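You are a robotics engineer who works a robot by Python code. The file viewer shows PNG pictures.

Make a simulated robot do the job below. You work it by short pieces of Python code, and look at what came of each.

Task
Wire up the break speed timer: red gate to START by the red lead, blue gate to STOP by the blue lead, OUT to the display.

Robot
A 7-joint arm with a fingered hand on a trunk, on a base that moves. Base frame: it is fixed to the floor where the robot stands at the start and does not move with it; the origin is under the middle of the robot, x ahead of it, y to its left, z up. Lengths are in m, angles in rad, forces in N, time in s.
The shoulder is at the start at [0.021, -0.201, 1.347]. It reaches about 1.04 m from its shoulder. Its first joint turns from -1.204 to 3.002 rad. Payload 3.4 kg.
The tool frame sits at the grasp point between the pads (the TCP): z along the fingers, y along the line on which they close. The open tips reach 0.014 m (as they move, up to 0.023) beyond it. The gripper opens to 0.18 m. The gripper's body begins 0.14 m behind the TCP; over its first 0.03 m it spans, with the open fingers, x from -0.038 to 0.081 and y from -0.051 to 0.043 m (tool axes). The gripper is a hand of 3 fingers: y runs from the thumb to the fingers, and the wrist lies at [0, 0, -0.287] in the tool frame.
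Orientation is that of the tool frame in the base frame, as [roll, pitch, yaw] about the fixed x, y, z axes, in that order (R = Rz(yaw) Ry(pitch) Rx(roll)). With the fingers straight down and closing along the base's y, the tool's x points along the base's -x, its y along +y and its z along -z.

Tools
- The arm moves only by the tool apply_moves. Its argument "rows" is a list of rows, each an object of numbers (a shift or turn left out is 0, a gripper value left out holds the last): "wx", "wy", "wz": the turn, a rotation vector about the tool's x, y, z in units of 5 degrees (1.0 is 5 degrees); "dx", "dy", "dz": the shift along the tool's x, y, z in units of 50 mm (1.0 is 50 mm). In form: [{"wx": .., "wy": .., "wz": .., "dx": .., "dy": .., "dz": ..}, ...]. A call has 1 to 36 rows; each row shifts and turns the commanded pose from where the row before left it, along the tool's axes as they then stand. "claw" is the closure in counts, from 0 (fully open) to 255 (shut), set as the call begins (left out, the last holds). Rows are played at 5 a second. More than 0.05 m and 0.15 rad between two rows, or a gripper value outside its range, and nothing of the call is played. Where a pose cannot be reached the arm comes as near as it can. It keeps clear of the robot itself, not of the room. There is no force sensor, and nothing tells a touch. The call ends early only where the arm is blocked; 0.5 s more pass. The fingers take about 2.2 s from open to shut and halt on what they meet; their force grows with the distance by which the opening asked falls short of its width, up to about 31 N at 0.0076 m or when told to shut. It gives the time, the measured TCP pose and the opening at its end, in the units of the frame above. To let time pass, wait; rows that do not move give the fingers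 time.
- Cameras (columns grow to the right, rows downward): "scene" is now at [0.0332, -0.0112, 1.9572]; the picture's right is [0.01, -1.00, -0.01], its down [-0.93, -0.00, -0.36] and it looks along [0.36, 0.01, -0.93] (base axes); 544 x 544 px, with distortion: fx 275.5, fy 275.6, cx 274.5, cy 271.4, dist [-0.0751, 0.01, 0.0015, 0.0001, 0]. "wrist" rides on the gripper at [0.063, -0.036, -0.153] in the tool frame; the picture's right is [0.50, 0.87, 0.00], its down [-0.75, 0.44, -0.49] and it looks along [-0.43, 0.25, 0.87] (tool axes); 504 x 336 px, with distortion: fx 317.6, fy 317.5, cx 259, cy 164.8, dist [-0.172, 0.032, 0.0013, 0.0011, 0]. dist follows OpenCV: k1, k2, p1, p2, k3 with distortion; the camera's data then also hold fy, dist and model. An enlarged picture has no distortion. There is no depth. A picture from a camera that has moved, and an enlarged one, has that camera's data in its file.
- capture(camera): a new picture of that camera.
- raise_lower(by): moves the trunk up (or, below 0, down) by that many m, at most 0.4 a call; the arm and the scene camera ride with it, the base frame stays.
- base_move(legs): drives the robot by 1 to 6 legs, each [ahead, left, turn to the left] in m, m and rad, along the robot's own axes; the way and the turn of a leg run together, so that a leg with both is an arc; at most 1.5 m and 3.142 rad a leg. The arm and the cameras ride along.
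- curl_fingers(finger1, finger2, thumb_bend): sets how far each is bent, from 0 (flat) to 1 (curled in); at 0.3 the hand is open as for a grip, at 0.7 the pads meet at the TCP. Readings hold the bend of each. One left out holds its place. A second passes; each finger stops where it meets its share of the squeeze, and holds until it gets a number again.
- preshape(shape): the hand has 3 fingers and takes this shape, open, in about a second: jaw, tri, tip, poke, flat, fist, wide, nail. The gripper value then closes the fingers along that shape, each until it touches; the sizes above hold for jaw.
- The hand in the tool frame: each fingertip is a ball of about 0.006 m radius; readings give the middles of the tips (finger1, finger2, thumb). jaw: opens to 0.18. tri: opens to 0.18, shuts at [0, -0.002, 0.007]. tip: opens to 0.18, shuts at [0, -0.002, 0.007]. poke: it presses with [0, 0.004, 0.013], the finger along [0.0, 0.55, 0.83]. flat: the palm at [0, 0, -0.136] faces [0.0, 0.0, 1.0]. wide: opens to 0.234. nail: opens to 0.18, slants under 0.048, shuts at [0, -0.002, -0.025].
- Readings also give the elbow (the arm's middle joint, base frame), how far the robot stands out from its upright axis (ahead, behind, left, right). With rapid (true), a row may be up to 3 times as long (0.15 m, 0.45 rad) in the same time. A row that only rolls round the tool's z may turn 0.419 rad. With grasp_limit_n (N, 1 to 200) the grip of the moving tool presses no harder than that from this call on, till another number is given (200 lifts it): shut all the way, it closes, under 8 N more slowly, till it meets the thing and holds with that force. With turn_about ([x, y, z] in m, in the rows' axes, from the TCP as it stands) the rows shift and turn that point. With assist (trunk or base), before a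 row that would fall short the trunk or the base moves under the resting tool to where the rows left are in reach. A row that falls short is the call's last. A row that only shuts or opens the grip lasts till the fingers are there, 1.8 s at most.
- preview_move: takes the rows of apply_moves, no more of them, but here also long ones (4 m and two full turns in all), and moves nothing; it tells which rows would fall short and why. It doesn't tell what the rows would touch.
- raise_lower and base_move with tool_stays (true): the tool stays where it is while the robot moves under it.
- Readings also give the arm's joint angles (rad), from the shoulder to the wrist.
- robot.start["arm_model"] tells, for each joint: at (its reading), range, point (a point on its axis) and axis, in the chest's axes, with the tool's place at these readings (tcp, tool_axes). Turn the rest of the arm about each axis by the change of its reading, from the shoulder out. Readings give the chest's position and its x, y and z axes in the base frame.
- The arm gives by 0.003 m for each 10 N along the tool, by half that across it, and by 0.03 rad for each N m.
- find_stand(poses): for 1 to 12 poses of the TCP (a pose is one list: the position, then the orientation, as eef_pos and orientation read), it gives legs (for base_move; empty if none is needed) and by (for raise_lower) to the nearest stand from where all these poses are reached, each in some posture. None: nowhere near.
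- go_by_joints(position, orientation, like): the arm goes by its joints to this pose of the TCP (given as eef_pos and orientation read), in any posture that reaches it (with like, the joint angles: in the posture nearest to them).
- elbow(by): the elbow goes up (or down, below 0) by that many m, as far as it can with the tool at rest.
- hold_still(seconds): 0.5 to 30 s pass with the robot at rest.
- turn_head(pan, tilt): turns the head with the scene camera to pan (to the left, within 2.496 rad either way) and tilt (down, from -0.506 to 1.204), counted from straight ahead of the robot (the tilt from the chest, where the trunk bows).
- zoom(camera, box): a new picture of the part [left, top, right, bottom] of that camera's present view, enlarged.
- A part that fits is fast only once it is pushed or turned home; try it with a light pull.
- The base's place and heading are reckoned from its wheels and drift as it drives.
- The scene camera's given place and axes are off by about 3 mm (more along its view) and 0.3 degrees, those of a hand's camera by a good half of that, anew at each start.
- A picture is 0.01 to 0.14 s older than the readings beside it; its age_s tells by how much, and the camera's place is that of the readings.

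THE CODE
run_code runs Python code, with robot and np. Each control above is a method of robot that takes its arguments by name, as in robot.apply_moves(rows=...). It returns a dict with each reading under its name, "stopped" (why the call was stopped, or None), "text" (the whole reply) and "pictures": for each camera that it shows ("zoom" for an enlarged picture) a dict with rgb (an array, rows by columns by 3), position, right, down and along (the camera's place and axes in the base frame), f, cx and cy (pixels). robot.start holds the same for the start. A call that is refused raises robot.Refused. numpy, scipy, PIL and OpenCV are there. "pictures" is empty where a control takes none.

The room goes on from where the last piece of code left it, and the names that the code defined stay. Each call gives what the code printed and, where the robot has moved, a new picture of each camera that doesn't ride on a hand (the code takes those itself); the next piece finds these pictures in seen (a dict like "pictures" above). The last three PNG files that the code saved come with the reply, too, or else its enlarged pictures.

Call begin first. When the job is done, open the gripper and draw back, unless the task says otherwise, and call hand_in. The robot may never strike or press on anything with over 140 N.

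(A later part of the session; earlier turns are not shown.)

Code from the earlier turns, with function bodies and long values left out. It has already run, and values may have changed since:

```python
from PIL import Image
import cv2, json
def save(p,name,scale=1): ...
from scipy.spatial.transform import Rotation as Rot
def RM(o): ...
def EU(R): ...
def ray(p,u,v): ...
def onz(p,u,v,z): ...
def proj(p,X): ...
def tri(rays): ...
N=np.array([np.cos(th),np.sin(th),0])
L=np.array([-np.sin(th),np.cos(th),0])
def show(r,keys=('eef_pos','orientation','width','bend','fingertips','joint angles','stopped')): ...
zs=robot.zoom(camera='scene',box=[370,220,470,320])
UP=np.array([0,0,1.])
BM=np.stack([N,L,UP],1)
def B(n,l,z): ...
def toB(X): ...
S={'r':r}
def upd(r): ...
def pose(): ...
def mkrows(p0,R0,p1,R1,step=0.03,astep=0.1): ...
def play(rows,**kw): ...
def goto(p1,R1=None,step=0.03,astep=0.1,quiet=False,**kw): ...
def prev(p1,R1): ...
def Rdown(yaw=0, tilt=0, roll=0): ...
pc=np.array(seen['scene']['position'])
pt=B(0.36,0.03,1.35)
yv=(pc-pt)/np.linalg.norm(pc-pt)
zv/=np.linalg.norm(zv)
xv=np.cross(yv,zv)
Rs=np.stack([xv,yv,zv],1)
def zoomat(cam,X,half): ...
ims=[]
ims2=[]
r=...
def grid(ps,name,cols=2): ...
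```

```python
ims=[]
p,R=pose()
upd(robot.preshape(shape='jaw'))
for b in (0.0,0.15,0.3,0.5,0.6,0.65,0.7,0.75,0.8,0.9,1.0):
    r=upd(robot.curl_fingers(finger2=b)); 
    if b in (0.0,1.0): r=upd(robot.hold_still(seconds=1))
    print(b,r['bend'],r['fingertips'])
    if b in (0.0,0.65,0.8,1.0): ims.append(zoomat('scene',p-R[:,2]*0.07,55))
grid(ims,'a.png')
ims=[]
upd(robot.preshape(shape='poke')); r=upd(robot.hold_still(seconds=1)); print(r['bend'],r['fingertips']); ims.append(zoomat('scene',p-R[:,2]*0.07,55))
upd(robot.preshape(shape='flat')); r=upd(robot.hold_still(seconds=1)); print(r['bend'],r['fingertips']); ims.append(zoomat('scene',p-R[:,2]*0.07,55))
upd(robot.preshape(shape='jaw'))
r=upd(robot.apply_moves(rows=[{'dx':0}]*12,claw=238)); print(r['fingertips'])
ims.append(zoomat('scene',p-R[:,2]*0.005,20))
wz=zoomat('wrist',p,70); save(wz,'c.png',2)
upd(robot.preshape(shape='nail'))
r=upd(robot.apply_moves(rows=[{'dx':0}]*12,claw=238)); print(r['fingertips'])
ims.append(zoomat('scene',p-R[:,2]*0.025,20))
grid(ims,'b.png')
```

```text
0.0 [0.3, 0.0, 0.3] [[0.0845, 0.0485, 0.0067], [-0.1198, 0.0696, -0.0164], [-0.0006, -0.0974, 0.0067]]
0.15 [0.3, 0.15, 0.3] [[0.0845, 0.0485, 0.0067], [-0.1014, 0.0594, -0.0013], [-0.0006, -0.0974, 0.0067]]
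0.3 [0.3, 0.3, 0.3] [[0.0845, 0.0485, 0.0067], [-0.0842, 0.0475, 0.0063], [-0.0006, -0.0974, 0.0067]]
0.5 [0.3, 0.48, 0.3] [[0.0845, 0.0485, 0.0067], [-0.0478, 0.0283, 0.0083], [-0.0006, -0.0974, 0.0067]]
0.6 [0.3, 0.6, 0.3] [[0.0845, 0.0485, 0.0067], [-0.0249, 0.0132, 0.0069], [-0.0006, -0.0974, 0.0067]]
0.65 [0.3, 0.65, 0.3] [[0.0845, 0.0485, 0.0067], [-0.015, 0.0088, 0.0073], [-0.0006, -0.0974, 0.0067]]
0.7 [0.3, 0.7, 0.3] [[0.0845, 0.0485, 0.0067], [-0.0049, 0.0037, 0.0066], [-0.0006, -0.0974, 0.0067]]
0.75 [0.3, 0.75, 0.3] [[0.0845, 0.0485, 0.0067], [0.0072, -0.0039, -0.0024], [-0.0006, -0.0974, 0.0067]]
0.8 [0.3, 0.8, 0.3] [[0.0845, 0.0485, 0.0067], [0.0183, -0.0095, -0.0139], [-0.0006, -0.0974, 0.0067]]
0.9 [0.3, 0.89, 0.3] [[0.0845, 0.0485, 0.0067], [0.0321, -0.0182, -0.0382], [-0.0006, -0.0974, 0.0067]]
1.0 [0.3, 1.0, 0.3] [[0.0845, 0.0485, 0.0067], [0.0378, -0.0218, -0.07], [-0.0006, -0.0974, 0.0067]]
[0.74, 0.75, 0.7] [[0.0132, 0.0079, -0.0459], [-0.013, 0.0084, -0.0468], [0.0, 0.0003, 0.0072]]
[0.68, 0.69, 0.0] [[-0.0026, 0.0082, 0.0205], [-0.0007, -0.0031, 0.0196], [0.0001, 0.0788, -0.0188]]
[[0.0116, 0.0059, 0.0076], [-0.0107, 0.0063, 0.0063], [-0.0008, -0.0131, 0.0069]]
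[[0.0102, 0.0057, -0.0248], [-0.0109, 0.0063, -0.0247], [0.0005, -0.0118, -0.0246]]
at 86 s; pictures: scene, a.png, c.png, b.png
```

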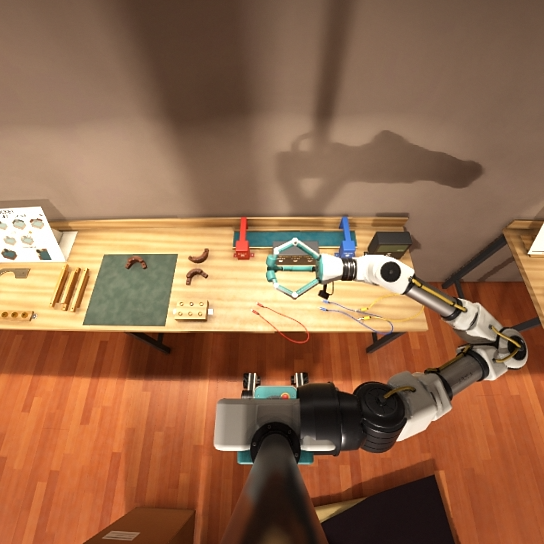

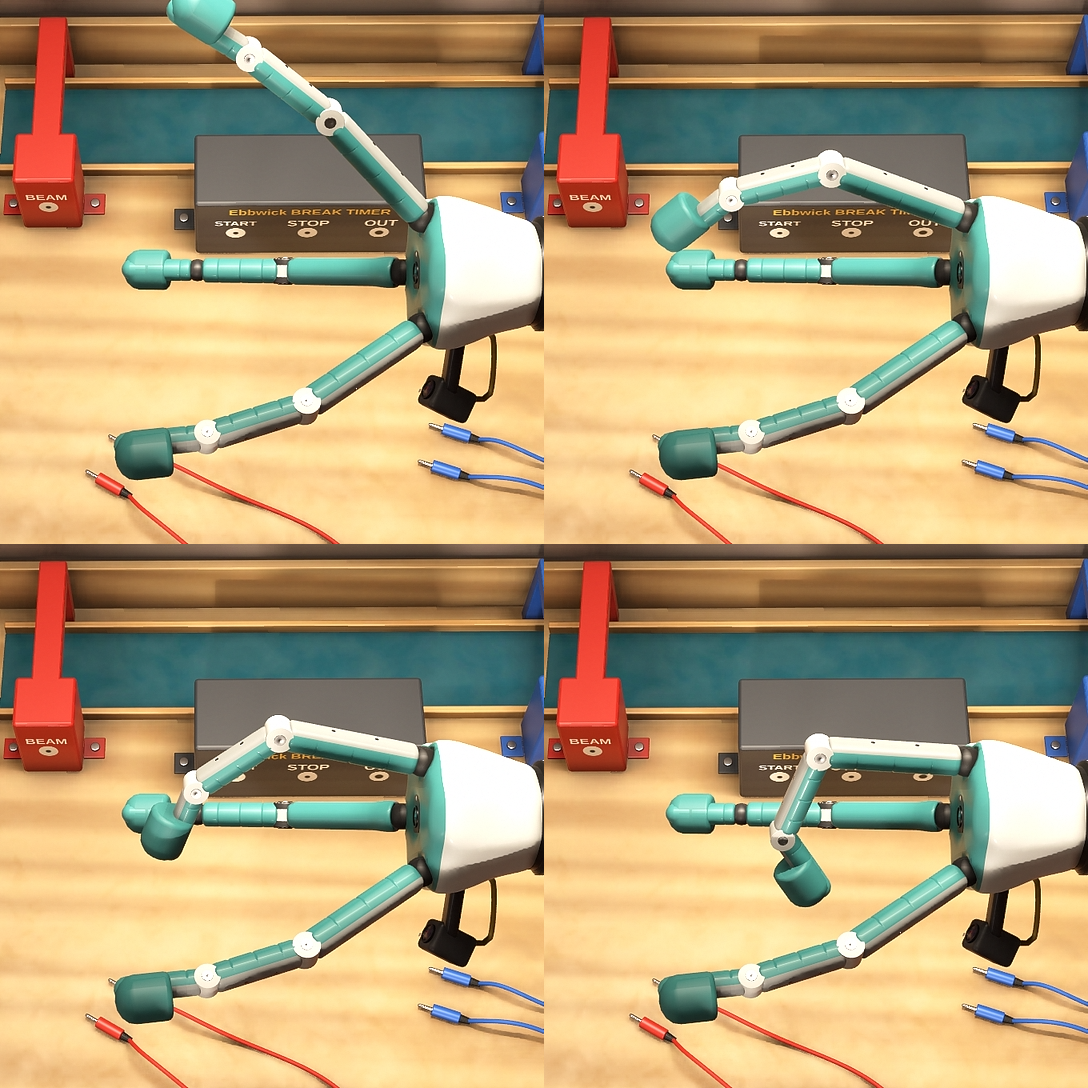

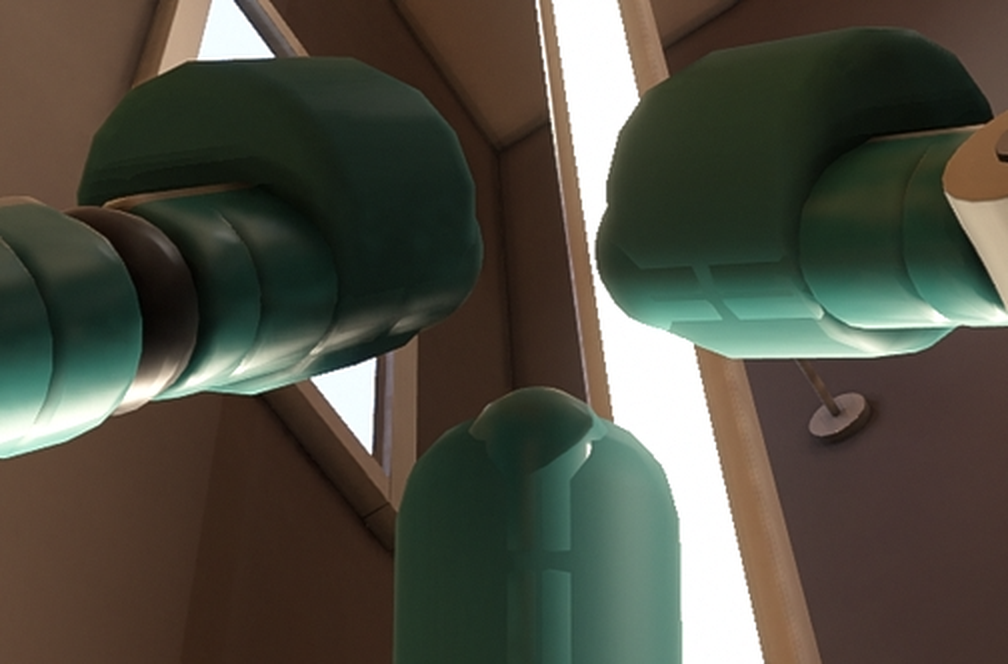

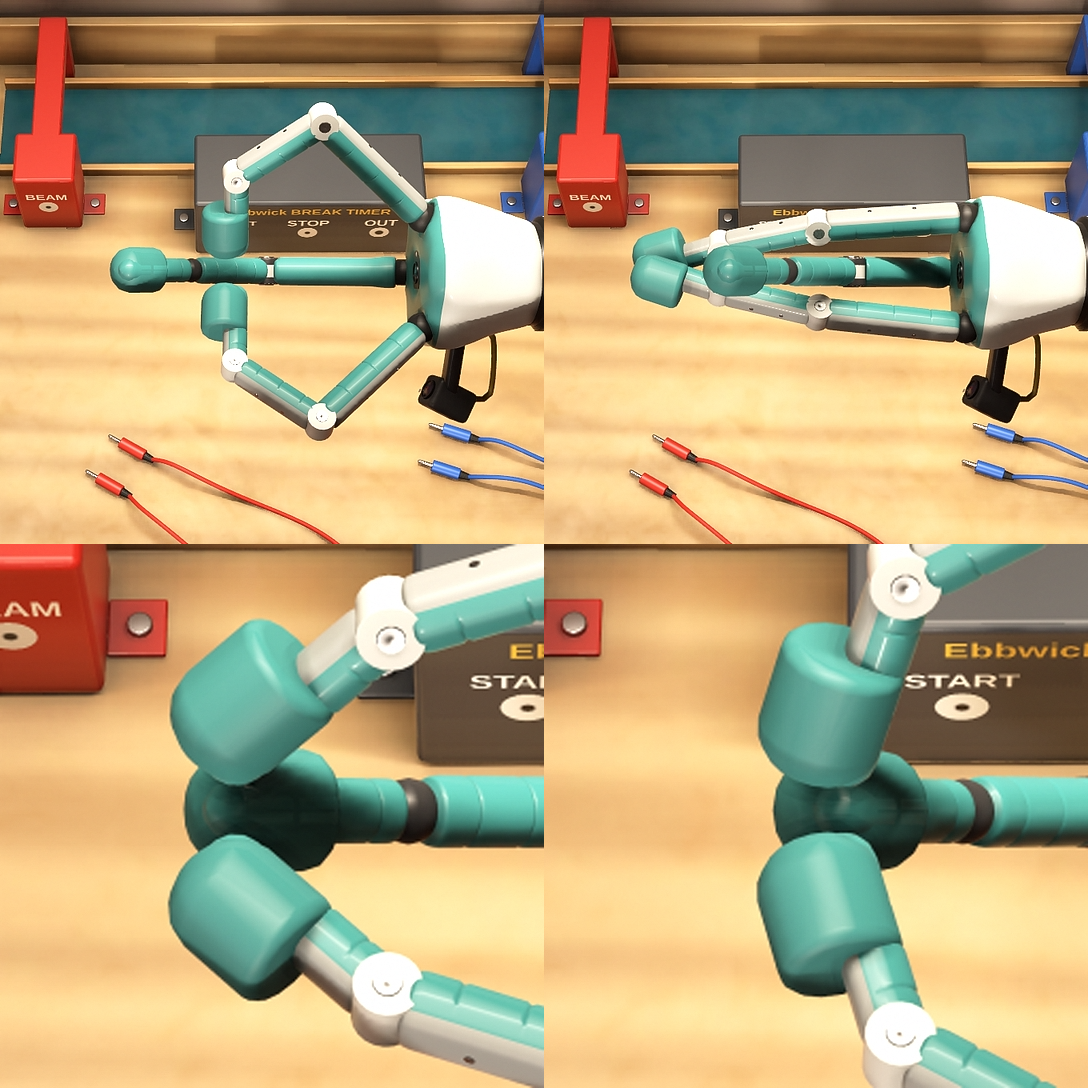

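```python
def RP(yaw=0,delta=40,roll=0):
    return Rdown(yaw,90-delta,roll)@Rot.from_euler('z',30,degrees=True).as_matrix()
upd(robot.preshape(shape='jaw'))
for l in (0.16,-0.03,-0.1,-0.17,-0.36,-0.557):
    print(l, robot.find_stand(poses=[list(B(0.69,l,0.815))+list(EU(RP(0,38)))])['text'])
prev(B(0.5,0.0,1.05),RP(0,60))
r=goto(B(0.5,0.0,1.05),RP(0,60))
w=robot.capture(camera='wrist')['pictures']['wrist']; 
def savew(p,name,scale=2):
    im=Image.fromarray(np.asarray(p['rgb']).astype(np.uint8)[::-1,::-1].copy()); im=im.resize((int(im.width*scale),int(im.height*scale)),Image.LANCZOS); im.save(name)
save(w,'a.png',2)
```

```text
0.16 legs: []
by: -0.2
-0.03 legs: []
by: 0.0
-0.1 legs: []
by: 0.0
-0.17 legs: []
by: 0.0
-0.36 legs: []
by: 0.0
-0.557 legs: []
by: -0.2
would fall short: row 2, 3, 4, 5, 6, 7, 8, 9 (row 2: joint 4, 5 at its end (1 is at the shoulder); short by 0.009 m and 0.052 rad; another posture of the arm reaches the last pose; with assist the robot looks for a place from which the rows are in reach)
fingertips at the last pose, as now bent (base frame): [[0.363, 0.3, 1.022], [0.51, 0.29, 1.093], [0.445, 0.157, 1.021]]
at [0.3921 0.0221 1.2892] err mm [-107.9107   22.1187  239.2   ] ang [ 54.7  -17.56  50.88] q [2.283, 1.225, -2.14, 2.522, 2.813, -0.169, -1.47] w 0.1798
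at 89 s; pictures: scene, a.png
```

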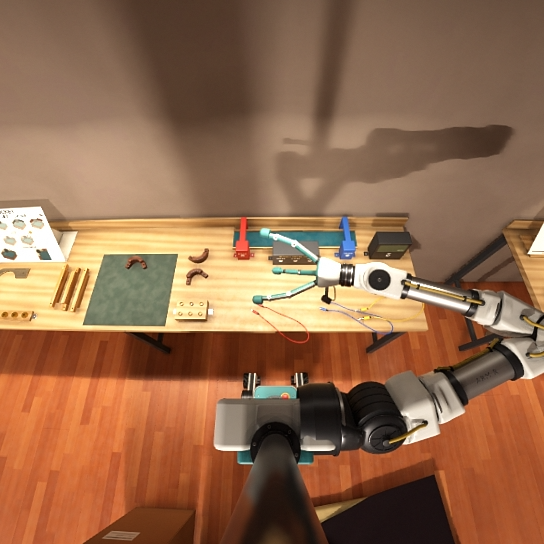

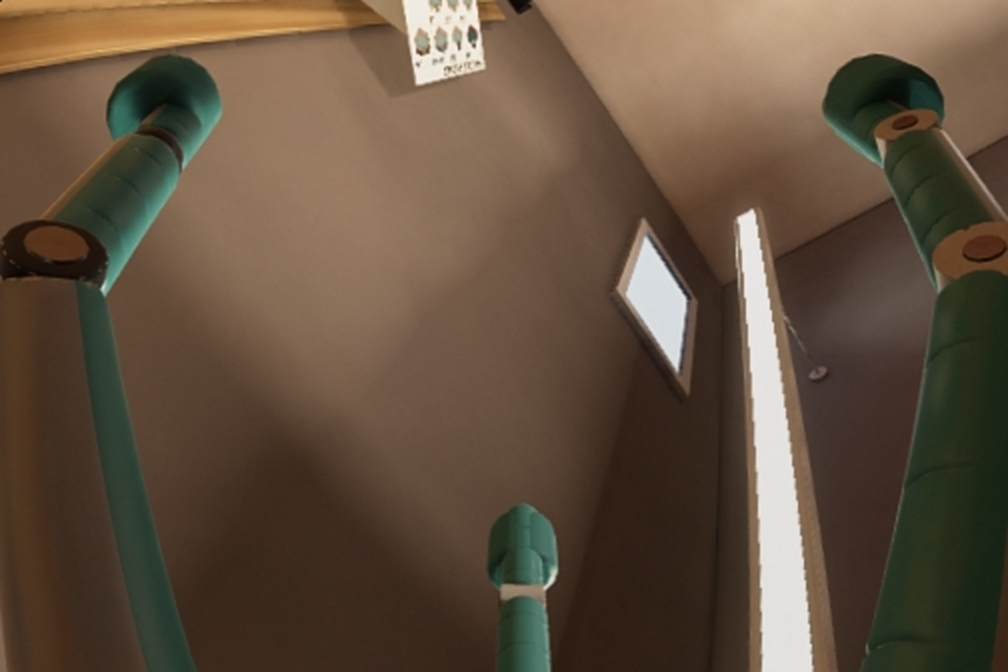

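```python
am=robot.start['arm_model']
Q0=np.array(am['at']); AX=np.array(am['axis']); AX/=np.linalg.norm(AX,axis=1)[:,None]; PT=np.array(am['point']); RNG=np.array(am['range'])
TA=np.array(am['tool_axes']).T; u_,_,v_=np.linalg.svd(TA); TA=u_@v_
def chest():
    r=S['r']; return np.array(r['chest position'],float), np.array(r['chest axes'],float).T
def fk(q,ch=None,full=False):
    cp,cR=ch if ch is not None else chest()
    R=np.eye(3); t=np.zeros(3); pts=[];axs=[]
    for i in range(7):
        pts.append(R@PT[i]+t); axs.append(R@AX[i])
        Ri=Rot.from_rotvec(AX[i]*(q[i]-Q0[i])).as_matrix()
        t=R@(PT[i]-Ri@PT[i])+t; R=R@Ri
    p=cp+cR@(R@np.array(am['tcp'])+t); Rt=cR@R@TA
    if full: return p,Rt,np.array([cp+cR@x for x in pts]),np.array([cR@a for a in axs])
    return p,Rt
q=np.array(S['r']['joint angles']); p,R=fk(q); print(p,pose()[0],Rot.from_matrix(R@pose()[1].T).as_rotvec())
def ik(p,R,q0,ch=None,it=60,center=0.0):
    q=np.array(q0,float); mid=RNG.mean(1); hw=(RNG[:,1]-RNG[:,0])/2
    for k in range(it):
        pp,RR,pts,axs=fk(q,ch,True)
        e=np.r_[p-pp,0.3*Rot.from_matrix(R@RR.T).as_rotvec()]
        J=np.vstack([np.cross(axs,pp-pts).T,0.3*axs.T])
        Jp=J.T@np.linalg.inv(J@J.T+1e-4*np.eye(6))
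        dq=Jp@e
        if center and k<it-10: dq+=(np.eye(7)-np.linalg.pinv(J)@J)@(-center*((q-mid)/hw)**5)
        dq*=min(1,0.4/max(1e-9,np.abs(dq).max()))
        q=np.clip(q+dq,RNG[:,0],RNG[:,1])
        if not center and np.linalg.norm(e)<1e-5: break
    pp,RR=fk(q,ch)
    return q,np.linalg.norm(np.r_[p-pp,0.3*Rot.from_matrix(R@RR.T).as_rotvec()])
def margin(q): return np.minimum(q-RNG[:,0],RNG[:,1]-q).min()
rng=np.random.default_rng(0)
def iks(p,R,ch=None,n=16):
    out=[]
    for i in range(n):
        q,e=ik(p,R,RNG[:,0]+rng.random(7)*(RNG[:,1]-RNG[:,0]),ch,it=90,center=0.5)
        if e<1e-3 and not any(np.abs(q-o).max()<0.3 for o in out): out.append(q)
    return sorted(out,key=lambda q:-margin(q))
cp,cR=chest(); print(toB(cp))
for name,(n,l,yaw) in dict(redgate=(0.68,0.16,0),start=(0.65,-0.03,0),IN=(0.68,-0.55,0),redplug=(0.47,0.06,60),yel=(0.44,-0.41,95)).items():
  for dz in (0,-0.15):
    ch=(cp+UP*dz,cR)
    for q in iks(B(n,l,0.8),RP(yaw,38),ch,10):
        pts=fk(q,ch,True)[2]
        print(name,dz,q.round(2),'m',margin(q).round(2),'elbow',toB(pts[3]).round(2))
```

```text
[0.3224 0.2216 1.2904] [0.3285 0.2152 1.2892] [-0.0037 -0.0055  0.0026]
[ 0.0041 -0.007   1.3512]
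redgate 0 [ 1.28 -0.21 -2.17  0.96 -2.63  0.99 -2.26] m 0.19 elbow [ 0.37 -0.09  1.23]
redgate 0 [ 0.29 -0.4  -0.27  1.21  2.41  0.78  2.66] m 0.0 elbow [ 0.15 -0.04  1.02]
redgate -0.15 [ 0.83  0.02 -1.4   1.42 -0.08 -1.4   0.37] m 0.42 elbow [ 0.31 -0.17  0.94]
redgate -0.15 [ 1.6  -0.12 -2.1   1.3  -2.42  1.13 -2.3 ] m 0.28 elbow [ 0.4  -0.12  1.19]
redgate -0.15 [ 0.34 -0.38 -0.39  1.55  2.56  1.16  2.51] m 0.02 elbow [ 0.17 -0.04  0.88]
start 0 [ 0.31  0.26 -0.96  1.48 -0.44 -0.98  0.15] m 0.66 elbow [ 0.16 -0.27  1.  ]
start 0 [ 1.38  0.22 -2.25  1.51 -2.86  1.07 -2.06] m 0.0 elbow [ 0.4  -0.25  1.26]
start -0.15 [ 0.43  0.31 -0.95  1.85 -0.23 -1.34 -0.02] m 0.66 elbow [ 0.2  -0.29  0.87]
start -0.15 [ 1.66  0.34 -2.16  1.8  -2.64  1.16 -2.2 ] m 0.22 elbow [ 0.4  -0.3   1.22]
IN 0 [ 0.27  0.84 -0.39  0.89 -1.38  0.33  1.18] m 0.86 elbow [ 0.13 -0.48  1.1 ]
IN 0 [ 1.26  0.99 -2.25  0.9  -1.99 -0.24  2.89] m 0.11 elbow [ 0.24 -0.51  1.26]
IN 0 [ 1.09  1.06 -1.8   1.01 -2.72 -0.06 -2.91] m 0.09 elbow [ 0.22 -0.52  1.25]
IN 0 [ 1.2   0.13  2.35  1.16  2.82  1.07 -0.12] m 0.05 elbow [ 0.37 -0.27  1.19]
IN -0.15 [ 0.56  1.31 -1.06  1.57  0.53 -0.29 -0.11] m 0.95 elbow [ 0.11 -0.56  1.1 ]
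IN -0.15 [ 0.15  0.73  0.07  1.6   0.74 -0.88 -1.07] m 0.91 elbow [ 0.1  -0.46  0.92]
IN -0.15 [ 1.52  0.05  2.26  1.56  2.63  1.22 -0.08] m 0.23 elbow [ 0.41 -0.24  1.16]
redplug 0 [ 0.2   0.59 -0.76  1.66 -2.07  0.59  1.44] m 0.79 elbow [ 0.11 -0.39  1.03]
redplug 0 [ 0.54  0.75 -1.5   1.86  0.12 -0.37 -0.42] m 0.65 elbow [ 0.19 -0.44  1.09]
redplug 0 [ 0.12  0.55 -0.89  1.94  0.55 -0.66 -1.2 ] m 0.57 elbow [ 0.09 -0.38  1.02]
redplug -0.15 [ 0.29  0.64 -0.63  2.01 -2.18  0.93  1.78] m 0.5 elbow [ 0.14 -0.41  0.9 ]
redplug -0.15 [ 0.51  0.8  -1.19  2.26  0.47 -0.77 -0.69] m 0.25 elbow [ 0.18 -0.45  0.96]
yel 0 [ 0.7   0.97 -1.41  0.56 -0.59  1.52 -0.38] m 0.48 elbow [ 0.19 -0.5   1.17]
yel 0 [ 1.14  0.37  2.24  0.95  1.66  1.85 -1.04] m 0.15 elbow [ 0.34 -0.36  1.19]
yel 0 [ 1.05  0.39  1.94  0.5  -1.05 -1.9   2.55] m 0.11 elbow [ 0.32 -0.37  1.17]
yel -0.15 [ 0.79  1.28 -1.29  1.04 -0.67  1.5  -0.1 ] m 0.5 elbow [ 0.14 -0.56  1.11]
yel -0.15 [ 0.28  1.08 -0.17  1.37  1.99 -1.73 -2.7 ] m 0.28 elbow [ 0.11 -0.54  1.03]
yel -0.15 [ 1.5   0.31  2.18  0.97 -1.64 -1.93  2.35] m 0.07 elbow [ 0.38 -0.34  1.16]
at 89 s; pictures: none, as the robot has not moved
```

```python
pt=B(0.6,-0.1,1.1); Rt=RP(0,55)
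q,e=ik(pt,Rt,[0.5,0.5,-1,1.7,-0.2,-1.2,0],center=0.5,it=90); print(q,e,toB(fk(q,None,True)[2][3]))
q0=np.array(S['r']['joint angles'])
for s in np.linspace(0,1,9):
    p,R,pts,_=fk(q0+(q-q0)*s,None,True); print(toB(p).round(2),toB(pts[5]).round(2),toB(pts[3]).round(2))
try:
    r=upd(robot.go_by_joints(position=list(pt),orientation=list(EU(Rt)),like=list(q))); print(r['text'])
except robot.Refused as ex: print(ex)
w=robot.capture(camera='wrist')['pictures']['wrist']; savew(w,'a.png')
```

```text
[ 1.4773  0.7959 -1.6308  2.2603  0.8242 -1.4749  0.4862] 2.874924283684315e-16 [ 0.3189 -0.448   1.3218]
[0.39 0.03 1.29] [ 0.34 -0.25  1.35] [ 0.16 -0.55  1.44]
[0.38 0.03 1.25] [ 0.36 -0.24  1.35] [ 0.18 -0.54  1.44]
[0.37 0.02 1.2 ] [ 0.38 -0.22  1.35] [ 0.21 -0.53  1.43]
[0.39 0.   1.15] [ 0.4  -0.2   1.35] [ 0.23 -0.52  1.43]
[ 0.42 -0.02  1.11] [ 0.42 -0.18  1.35] [ 0.25 -0.51  1.41]
[ 0.46 -0.04  1.09] [ 0.43 -0.16  1.35] [ 0.27 -0.49  1.39]
[ 0.51 -0.06  1.08] [ 0.44 -0.14  1.34] [ 0.29 -0.48  1.37]
[ 0.56 -0.08  1.08] [ 0.44 -0.12  1.34] [ 0.31 -0.46  1.35]
[ 0.6 -0.1  1.1] [ 0.44 -0.1   1.34] [ 0.32 -0.45  1.32]
time_s: 92.1
eef_pos: [0.5692, 0.2151, 1.0998]
orientation: [2.806, 0.517, 3.054]
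width: 0.1798
shape: jaw
bend: [0.3, 0.3, 0.3]
fingertips: [[0.082, 0.0484, 0.0079], [-0.0832, 0.0479, 0.0068], [0.0004, -0.0962, 0.0075]]
joint angles: [1.45, 0.778, -1.59, 2.262, 0.824, -1.513, 0.476]
elbow: [0.4976, -0.2233, 1.3118]
trunk travel left (down, up): [-0.453, 0.089]
robot x, y, heading: [0.0014, -0.0023, 0.539]
stands out: [0.691, 0.271, 0.254, 0.521]
chest position: [0.007, -0.0026, 1.3497]
chest axes: [[0.8583, 0.513, -0.0068], [-0.513, 0.8584, 0.004], [0.0078, 0.0001, 1.0]]
head pan, tilt: [-0.002, 1.1]
at 92 s; pictures: scene, a.png
```

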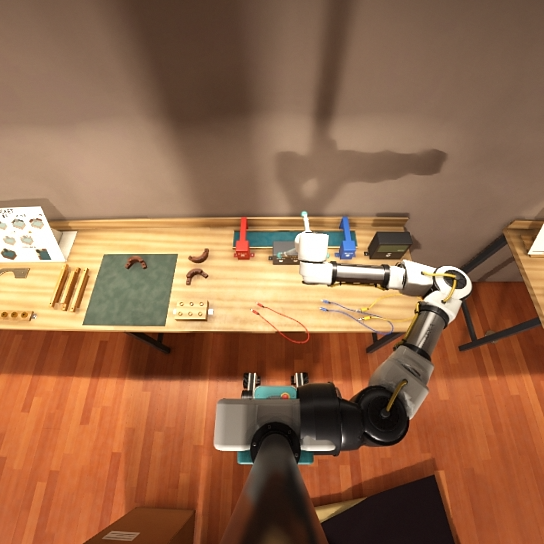

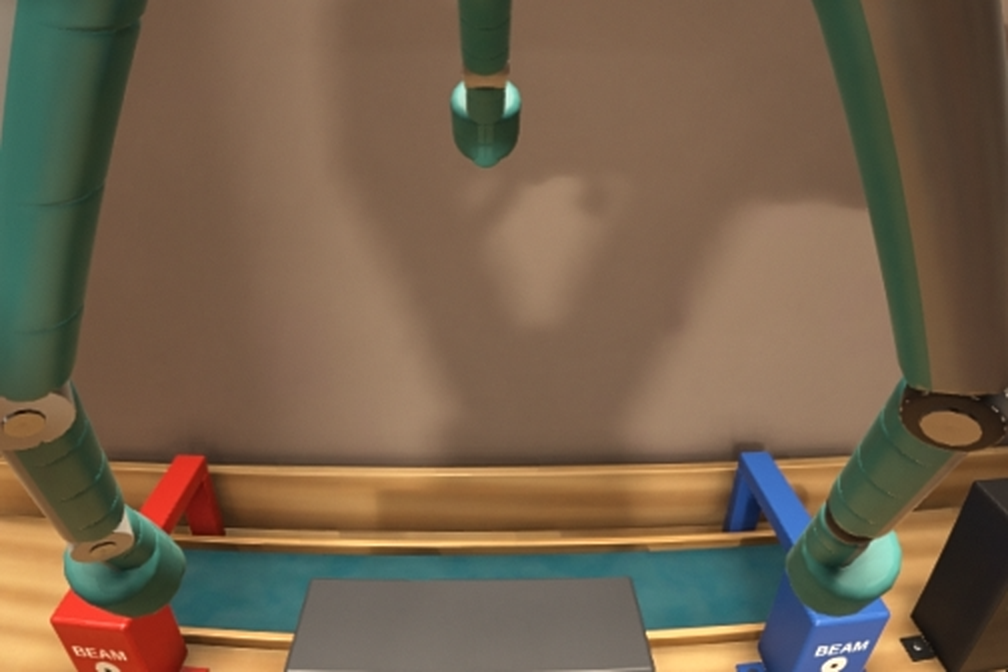

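```python
def go(p1,R1=None,step=0.03,astep=0.1,**kw):
    p0,R0=pose()
    if R1 is None: R1=R0
    t=robot.preview_move(rows=mkrows(p0,R0,np.array(p1,float),R1,0.04,0.14)[:36])['text']
    if not t.startswith('every row is in reach'): raise RuntimeError(t)
    return goto(p1,R1,step,astep,**kw)
def cap(cam='wrist'): return robot.capture(camera=cam)['pictures'][cam]
def zoomX(cam,X,half,ref=None):
    p=ref if ref is not None else cap(cam)
    u,v=proj(p,X); H,W=p['rgb'].shape[:2]
    hx=half; hy=half*H/W
    u=min(max(u,hx),W-hx); v=min(max(v,hy),H-hy)
    return robot.zoom(camera=cam,box=[int(round(u-hx)),int(round(v-hy)),int(round(u+hx)),int(round(v+hy))])['pictures']['zoom']
SK={'red':B(0.706,0.16,0.812),'START':B(0.672,-0.03,0.814),'STOP':B(0.672,-0.10,0.814),'OUT':B(0.672,-0.174,0.814),'blue':B(0.706,-0.359,0.812),'IN':B(0.706,-0.557,0.812)}
views=[]
for l in (-0.1,0.08):
    go(B(0.58,l,0.91),RP(0,55)); views.append(cap())
grid([v['rgb'][::-1,::-1] for v in views],'a.png',1)
Image.open('a.png').resize((1008,1344),Image.LANCZOS).save('a.png')
for v in views: print({k:((np.array([503,335])-proj(v,X))*2).round() for k,X in SK.items()})
```

```text
at [ 0.5802 -0.1016  0.911 ] err mm [ 0.2219 -1.6263  1.    ] ang [-0.1  -0.29 -0.31] q [1.148, 0.754, -1.791, 2.108, 0.386, -1.316, 0.602] w 0.1798
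at [0.5792 0.0794 0.911 ] err mm [-0.7829 -0.5665  1.    ] ang [ 0.03 -0.03  0.18] q [1.14, 0.3, -1.763, 1.874, 0.457, -1.496, 0.696] w 0.1798
{'red': array([ 23., 429.]), 'START': array([332., 474.]), 'STOP': array([481., 475.]), 'OUT': array([638., 473.]), 'blue': array([936., 426.]), 'IN': array([1175.,  413.])}
{'red': array([332., 432.]), 'START': array([716., 467.]), 'STOP': array([849., 463.]), 'OUT': array([971., 456.]), 'blue': array([1162.,  413.]), 'IN': array([1493.,  414.])}
at 97 s; pictures: scene, a.png
```

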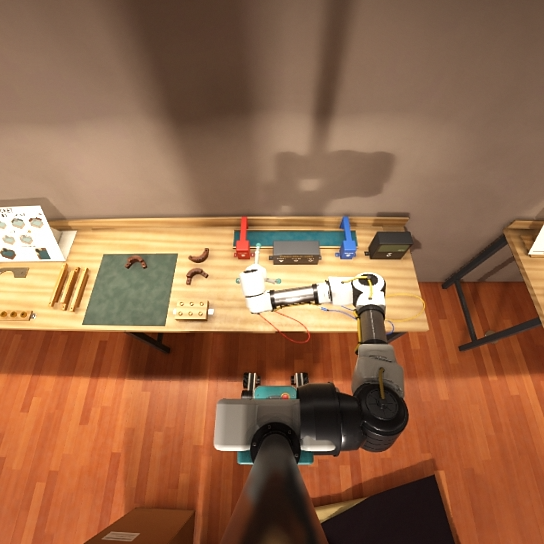

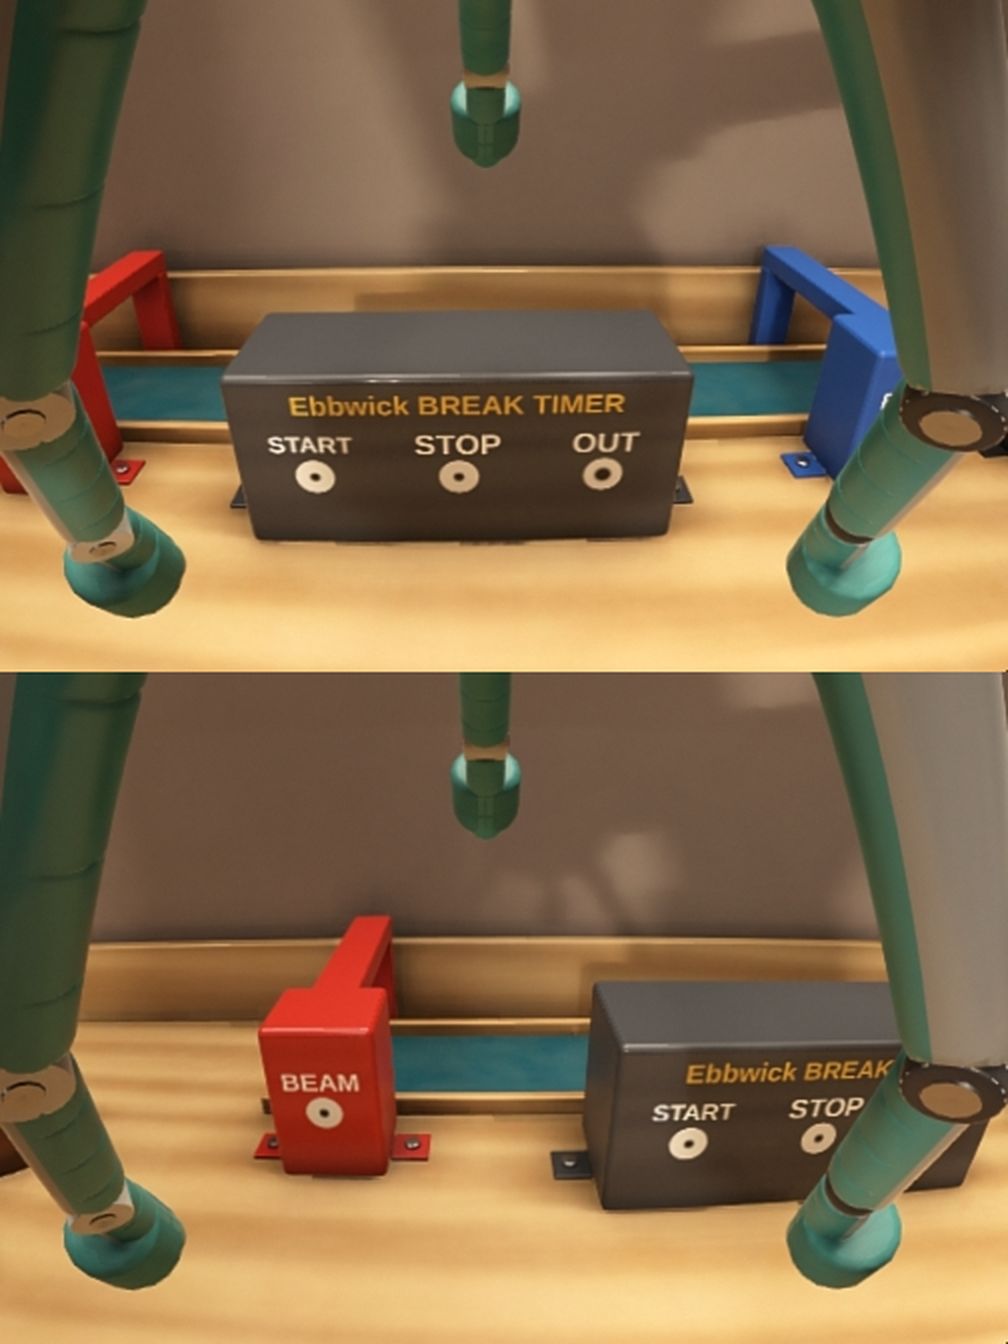

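```python
def ring(p,X=None):
    im=np.asarray(p['rgb']).astype(np.float32)
    g=im.min(2)
    g=cv2.GaussianBlur(g,(0,0),1.0)
    best=None
    lo,hi=np.percentile(g,30),np.percentile(g,98.5)
    m=(g>(lo+hi)/2).astype(np.uint8)
    cs,h=cv2.findContours(m,cv2.RETR_CCOMP,cv2.CHAIN_APPROX_NONE)
    for i,c in enumerate(cs):
        if h[0][i][3]!=-1 or h[0][i][2]==-1 or len(c)<40: continue
        el=cv2.fitEllipse(c); A=cv2.contourArea(c); Ae=np.pi*el[1][0]*el[1][1]/4
        if abs(A/Ae-1)>0.03: continue
        o,d=ray(p,*el[0])
        dist=np.linalg.norm(np.cross(X-o,d))
        size=max(el[1])/p['f']*np.linalg.norm(X-o)
        if dist<0.02 and 0.012<size<0.024 and (best is None or dist<best[0]): best=(dist,el,size)
    return best
OBS={k:[] for k in SK}
def survey(keys,keep=None):
    ref=cap()
    for k in keys:
        u,v=proj(ref,SK[k])
        if not(60<u<444 and 25<v<310): continue
        z=zoomX('wrist',SK[k],42,ref); b=ring(z,SK[k])
        if keep is not None: keep.append(z)
        if b: OBS[k].append((z,b[1][0],pose())); print(k,round(b[2],4),end='; ')
        else: print(k,'none',end='; ')
    print()
keep=[]
survey(SK,keep)
for n,l,z,yaw,d in ((0.60,0.16,0.88,0,50),(0.60,0.10,0.88,15,50),(0.57,0.0,0.88,0,50),(0.57,-0.1,0.88,0,50),(0.57,-0.2,0.88,0,50),(0.60,-0.3,0.88,0,50),(0.60,-0.38,0.88,0,50),(0.58,-0.47,0.88,0,50),(0.58,-0.56,0.88,0,50)):
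    go(B(n,l,z),RP(yaw,d)); survey(SK,keep)
for k in SK:
    if len(OBS[k])>1:
        X,res=tri([ray(o[0],*o[1]) for o in OBS[k]]); print(k,toB(X),np.round(np.array(res)*1000,2))
grid([v['rgb'][::-1,::-1] for v in keep[2:4]+keep[-6:]],'a.png',2)
```

```text
red 0.0198; START 0.0203; STOP 0.0229; 
at [0.5995 0.16   0.8799] err mm [-0.4916 -0.0211 -0.1   ] ang [0.02 0.23 0.07] q [1.089, 0.082, -1.815, 1.592, 0.361, -1.433, 0.738] w 0.1798
red 0.0189; 
at [0.6019 0.0998 0.8788] err mm [ 1.9444 -0.2018 -1.2   ] ang [0.11 0.1  0.1 ] q [1.14, 0.339, -1.873, 1.791, 0.307, -1.197, 0.565] w 0.1798
red 0.0189; START none; 
at [ 0.5685 -0.0013  0.8796] err mm [-1.4995 -1.3282 -0.4   ] ang [0.02 0.08 0.02] q [1.086, 0.492, -1.866, 1.977, 0.237, -1.421, 0.761] w 0.1798
red 0.0223; START 0.0186; STOP 0.0198; OUT 0.0224; 
at [ 0.5668 -0.0972  0.8809] err mm [-3.1793  2.7623  0.9   ] ang [-0.1  -0.47 -0.17] q [1.096, 0.737, -1.897, 2.08, 0.168, -1.297, 0.728] w 0.1798
START 0.0192; STOP 0.0184; OUT 0.0191; 
at [ 0.5732 -0.2017  0.8784] err mm [ 3.227  -1.7418 -1.6   ] ang [-0.05  0.14  0.01] q [1.098, 0.983, -1.895, 2.096, 0.14, -1.086, 0.644] w 0.1798
START 0.0234; STOP 0.0203; OUT 0.0186; blue 0.0214; 
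at [ 0.6002 -0.2974  0.8818] err mm [0.238  2.6427 1.8   ] ang [-0.05  0.14  0.01] q [1.133, 1.147, -1.887, 2.005, 0.188, -0.846, 0.534] w 0.1798
OUT 0.0214; blue 0.019; 
at [ 0.5995 -0.3821  0.8785] err mm [-0.5488 -2.12   -1.5   ] ang [0.02 0.08 0.07] q [1.115, 1.276, -1.868, 1.923, 0.216, -0.649, 0.442] w 0.1798
blue none; IN 0.0224; 
at [ 0.5809 -0.4712  0.8804] err mm [ 0.933  -1.1946  0.4   ] ang [ 0.14 -0.15 -0.11] q [1.086, 1.414, -1.85, 1.845, 0.241, -0.449, 0.358] w 0.1798
blue 0.0206; IN 0.0193; 
at [ 0.5784 -0.5597  0.8801] err mm [-1.644  0.342  0.1  ] ang [-0.   -0.19 -0.06] q [1.117, 1.463, -1.873, 1.689, 0.443, -0.257, 0.134] w 0.1798
IN 0.0183; 
red [0.7082 0.1669 0.8056] [0.59 0.48 0.16 0.4 ]
START [ 0.6809 -0.0189  0.8063] [0.17 0.26 0.26 0.48]
STOP [ 0.6822 -0.0894  0.8062] [0.09 0.14 0.28 0.38]
OUT [ 0.6834 -0.1597  0.8061] [0.25 0.34 0.41 0.55]
blue [ 0.7139 -0.3444  0.8073] [0.4  0.49 0.09]
IN [ 0.7204 -0.5444  0.8054] [0.37 0.27 0.58]
at 109 s; pictures: scene, a.png
```

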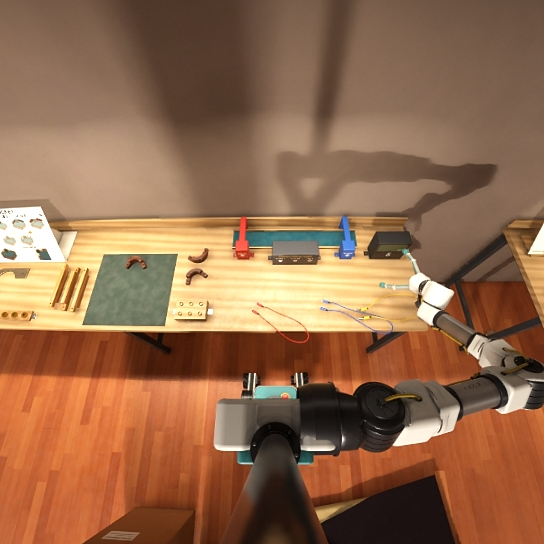

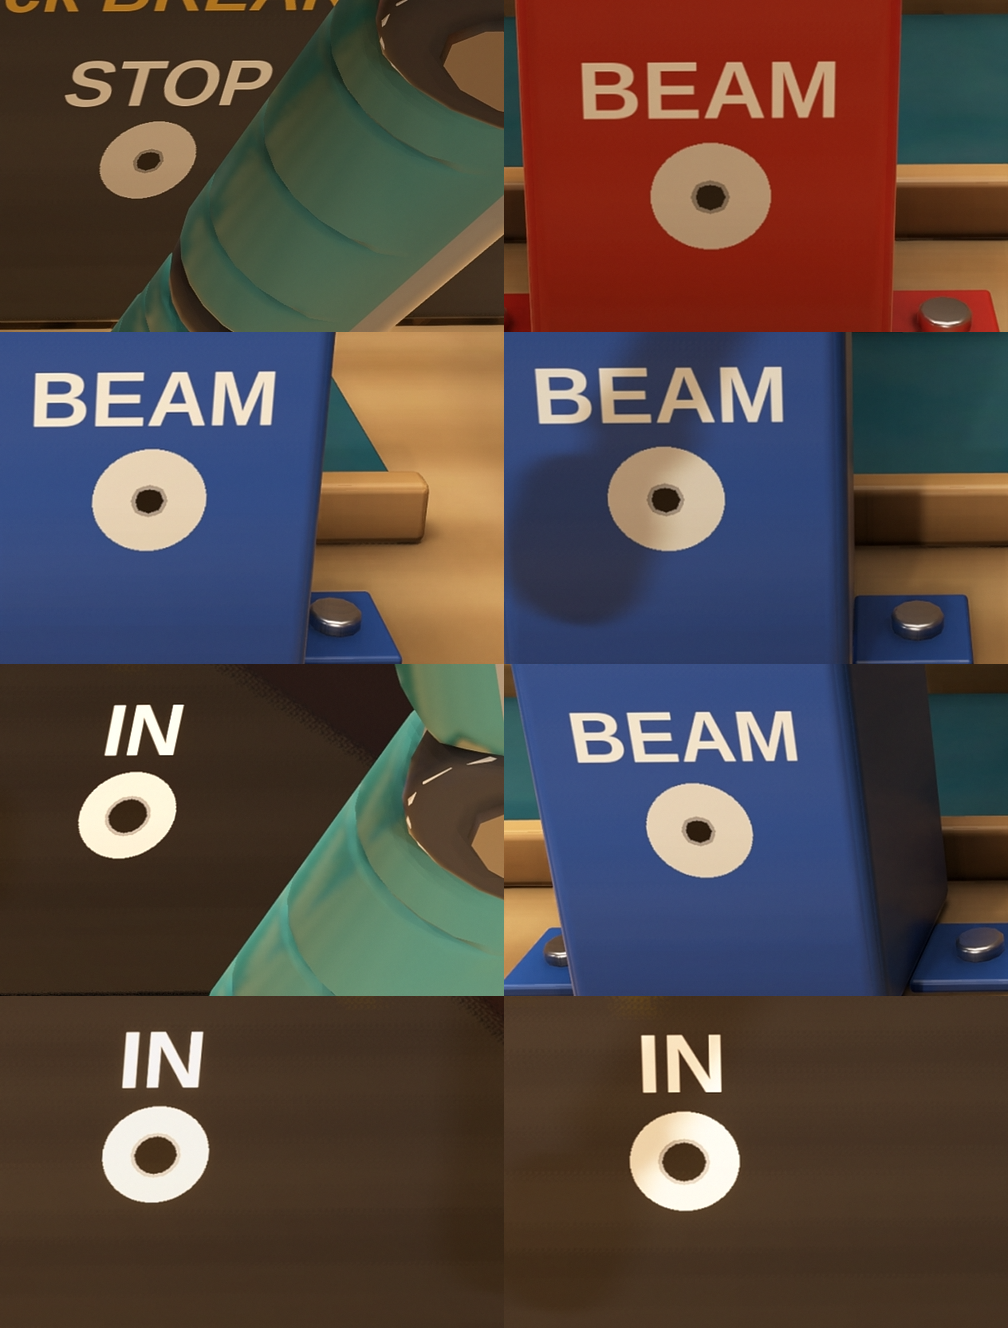

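```python
for k in SK: SK[k]=tri([ray(o[0],*o[1]) for o in OBS[k]])[0]
th=np.radians(30.85); N=np.array([np.cos(th),np.sin(th),0]); L=np.array([-np.sin(th),np.cos(th),0]); BM=np.stack([N,L,UP],1)
for k in SK: print(k,toB(SK[k]))
C={'p':pose()[0],'R':pose()[1]}
def resync(): C['p'],C['R']=pose()
def mv(p1,R1=None,step=0.03,astep=0.1,check=True,quiet=False,**kw):
    p0,R0=C['p'],C['R']; p1=np.array(p1,float)
    if R1 is None: R1=R0
    if check:
        t=robot.preview_move(rows=mkrows(p0,R0,p1,R1,0.04,0.14)[:36])['text']
        if not t.startswith('every row is in reach'): raise RuntimeError(t)
    r=play(mkrows(p0,R0,p1,R1,step,astep),**kw)
    C['p'],C['R']=p1,R1
    p,R=pose()
    if not quiet: print('at',toB(p),'err mm',(toB(p-p1)*1000).round(1),'ang',np.degrees(Rot.from_matrix(R@R1.T).as_rotvec()@BM).round(2),'q',np.round(r['joint angles'],2),'w',r['width'])
    if r['stopped'] or np.linalg.norm(p-p1)>0.012:
        print(r['text']); resync(); raise RuntimeError('stopped or short')
    return r
ps=cap('scene')
print(toB(onz(ps,261,305,0.775)),toB(onz(ps,256,312,0.775)))
mv(B(0.58,-0.3,0.93),RP(0,60))
mv(B(0.52,0.03,0.87),RP(30,80))
v1=cap(); savew(v1,'a.png')
pr=B(0.47,0.065,0.772)
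v1z=zoomX('wrist',pr,80); savew(v1z,'b.png')
```

```text
red [0.7106 0.1563 0.8056]
START [ 0.6806 -0.029   0.8063]
STOP [ 0.6808 -0.0995  0.8062]
OUT [ 0.6809 -0.1699  0.8061]
blue [ 0.7087 -0.355   0.8073]
IN [ 0.7122 -0.5551  0.8054]
[0.4712 0.0561 0.775 ] [0.4378 0.0781 0.775 ]
at [ 0.5814 -0.2987  0.9303] err mm [1.4 1.3 0.3] ang [-0.11  0.06 -0.29] q [ 1.37  1.17 -1.92  2.13  0.64 -0.98  0.28] w 0.1798
at [0.518  0.0306 0.8698] err mm [-2.   0.6 -0.2] ang [-0.19  0.23 -0.1 ] q [ 1.4   0.41 -1.92  1.91  1.1  -1.16  0.07] w 0.1798
at 114 s; pictures: scene, a.png, b.png
```

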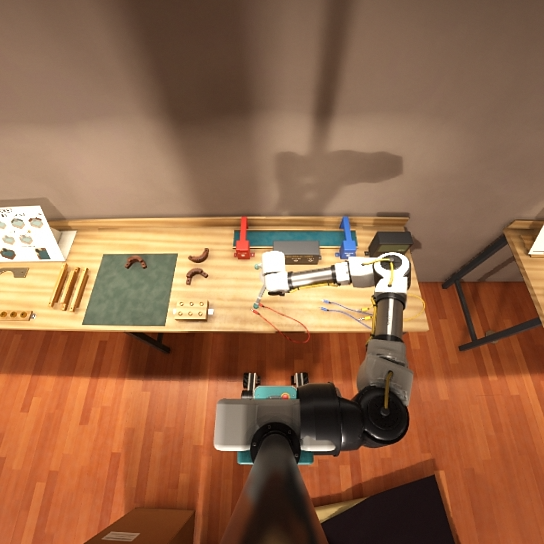

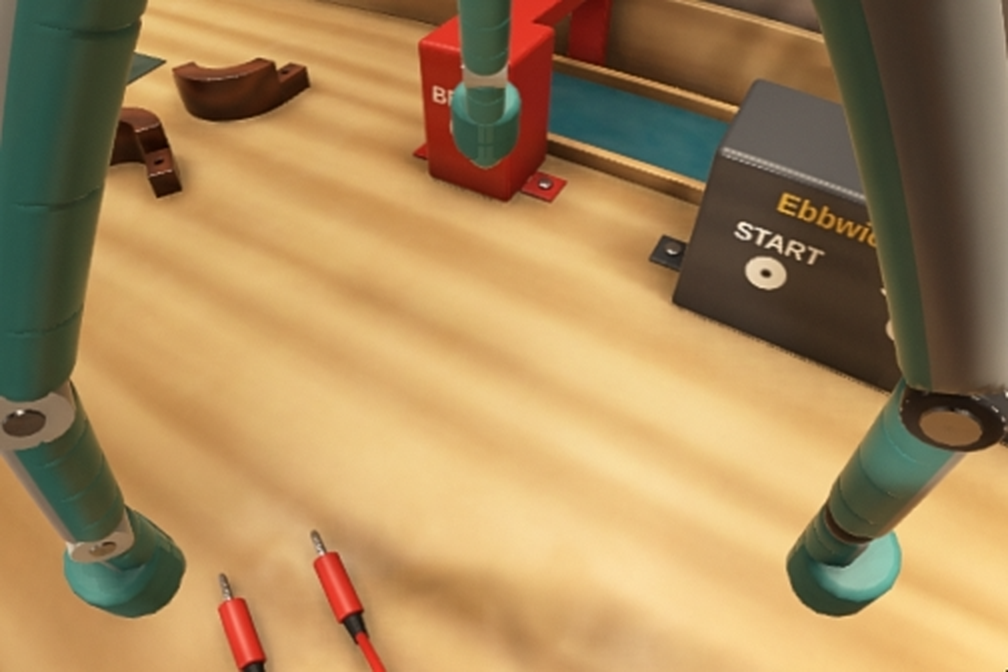

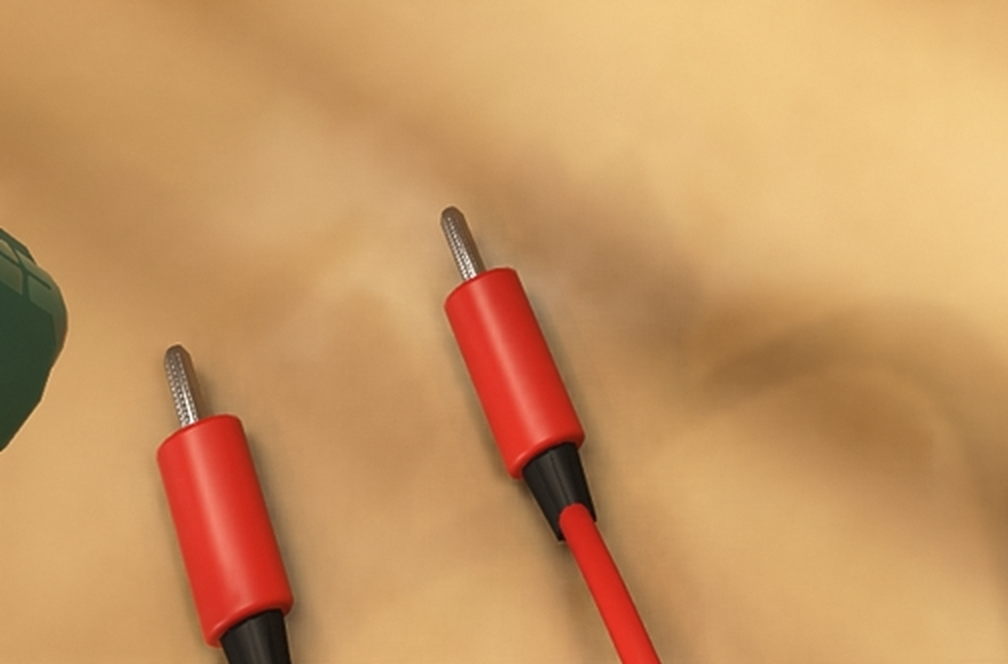

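```python
mv(B(0.47,0.06,0.83),RP(-25,70))
v2=cap(); savew(v2,'a.png')
v2z=zoomX('wrist',B(0.46,0.065,0.772),90); savew(v2z,'b.png')
mv(B(0.49,0.06,0.84),RP(-25,105))
v3z=zoomX('wrist',B(0.46,0.065,0.772),90); savew(v3z,'c.png')
```

```text
at [0.4706 0.0611 0.83  ] err mm [0.6 1.1 0. ] ang [0.19 0.41 0.23] q [ 1.16  0.22 -1.89  1.88  0.78 -1.55  1.22] w 0.1798
at [0.4904 0.0614 0.8393] err mm [ 0.4  1.4 -0.7] ang [0.25 0.33 0.09] q [ 1.17  0.28 -1.59  1.53  1.45 -1.39  0.63] w 0.1798
at 119 s; pictures: scene, a.png, b.png, c.png
```

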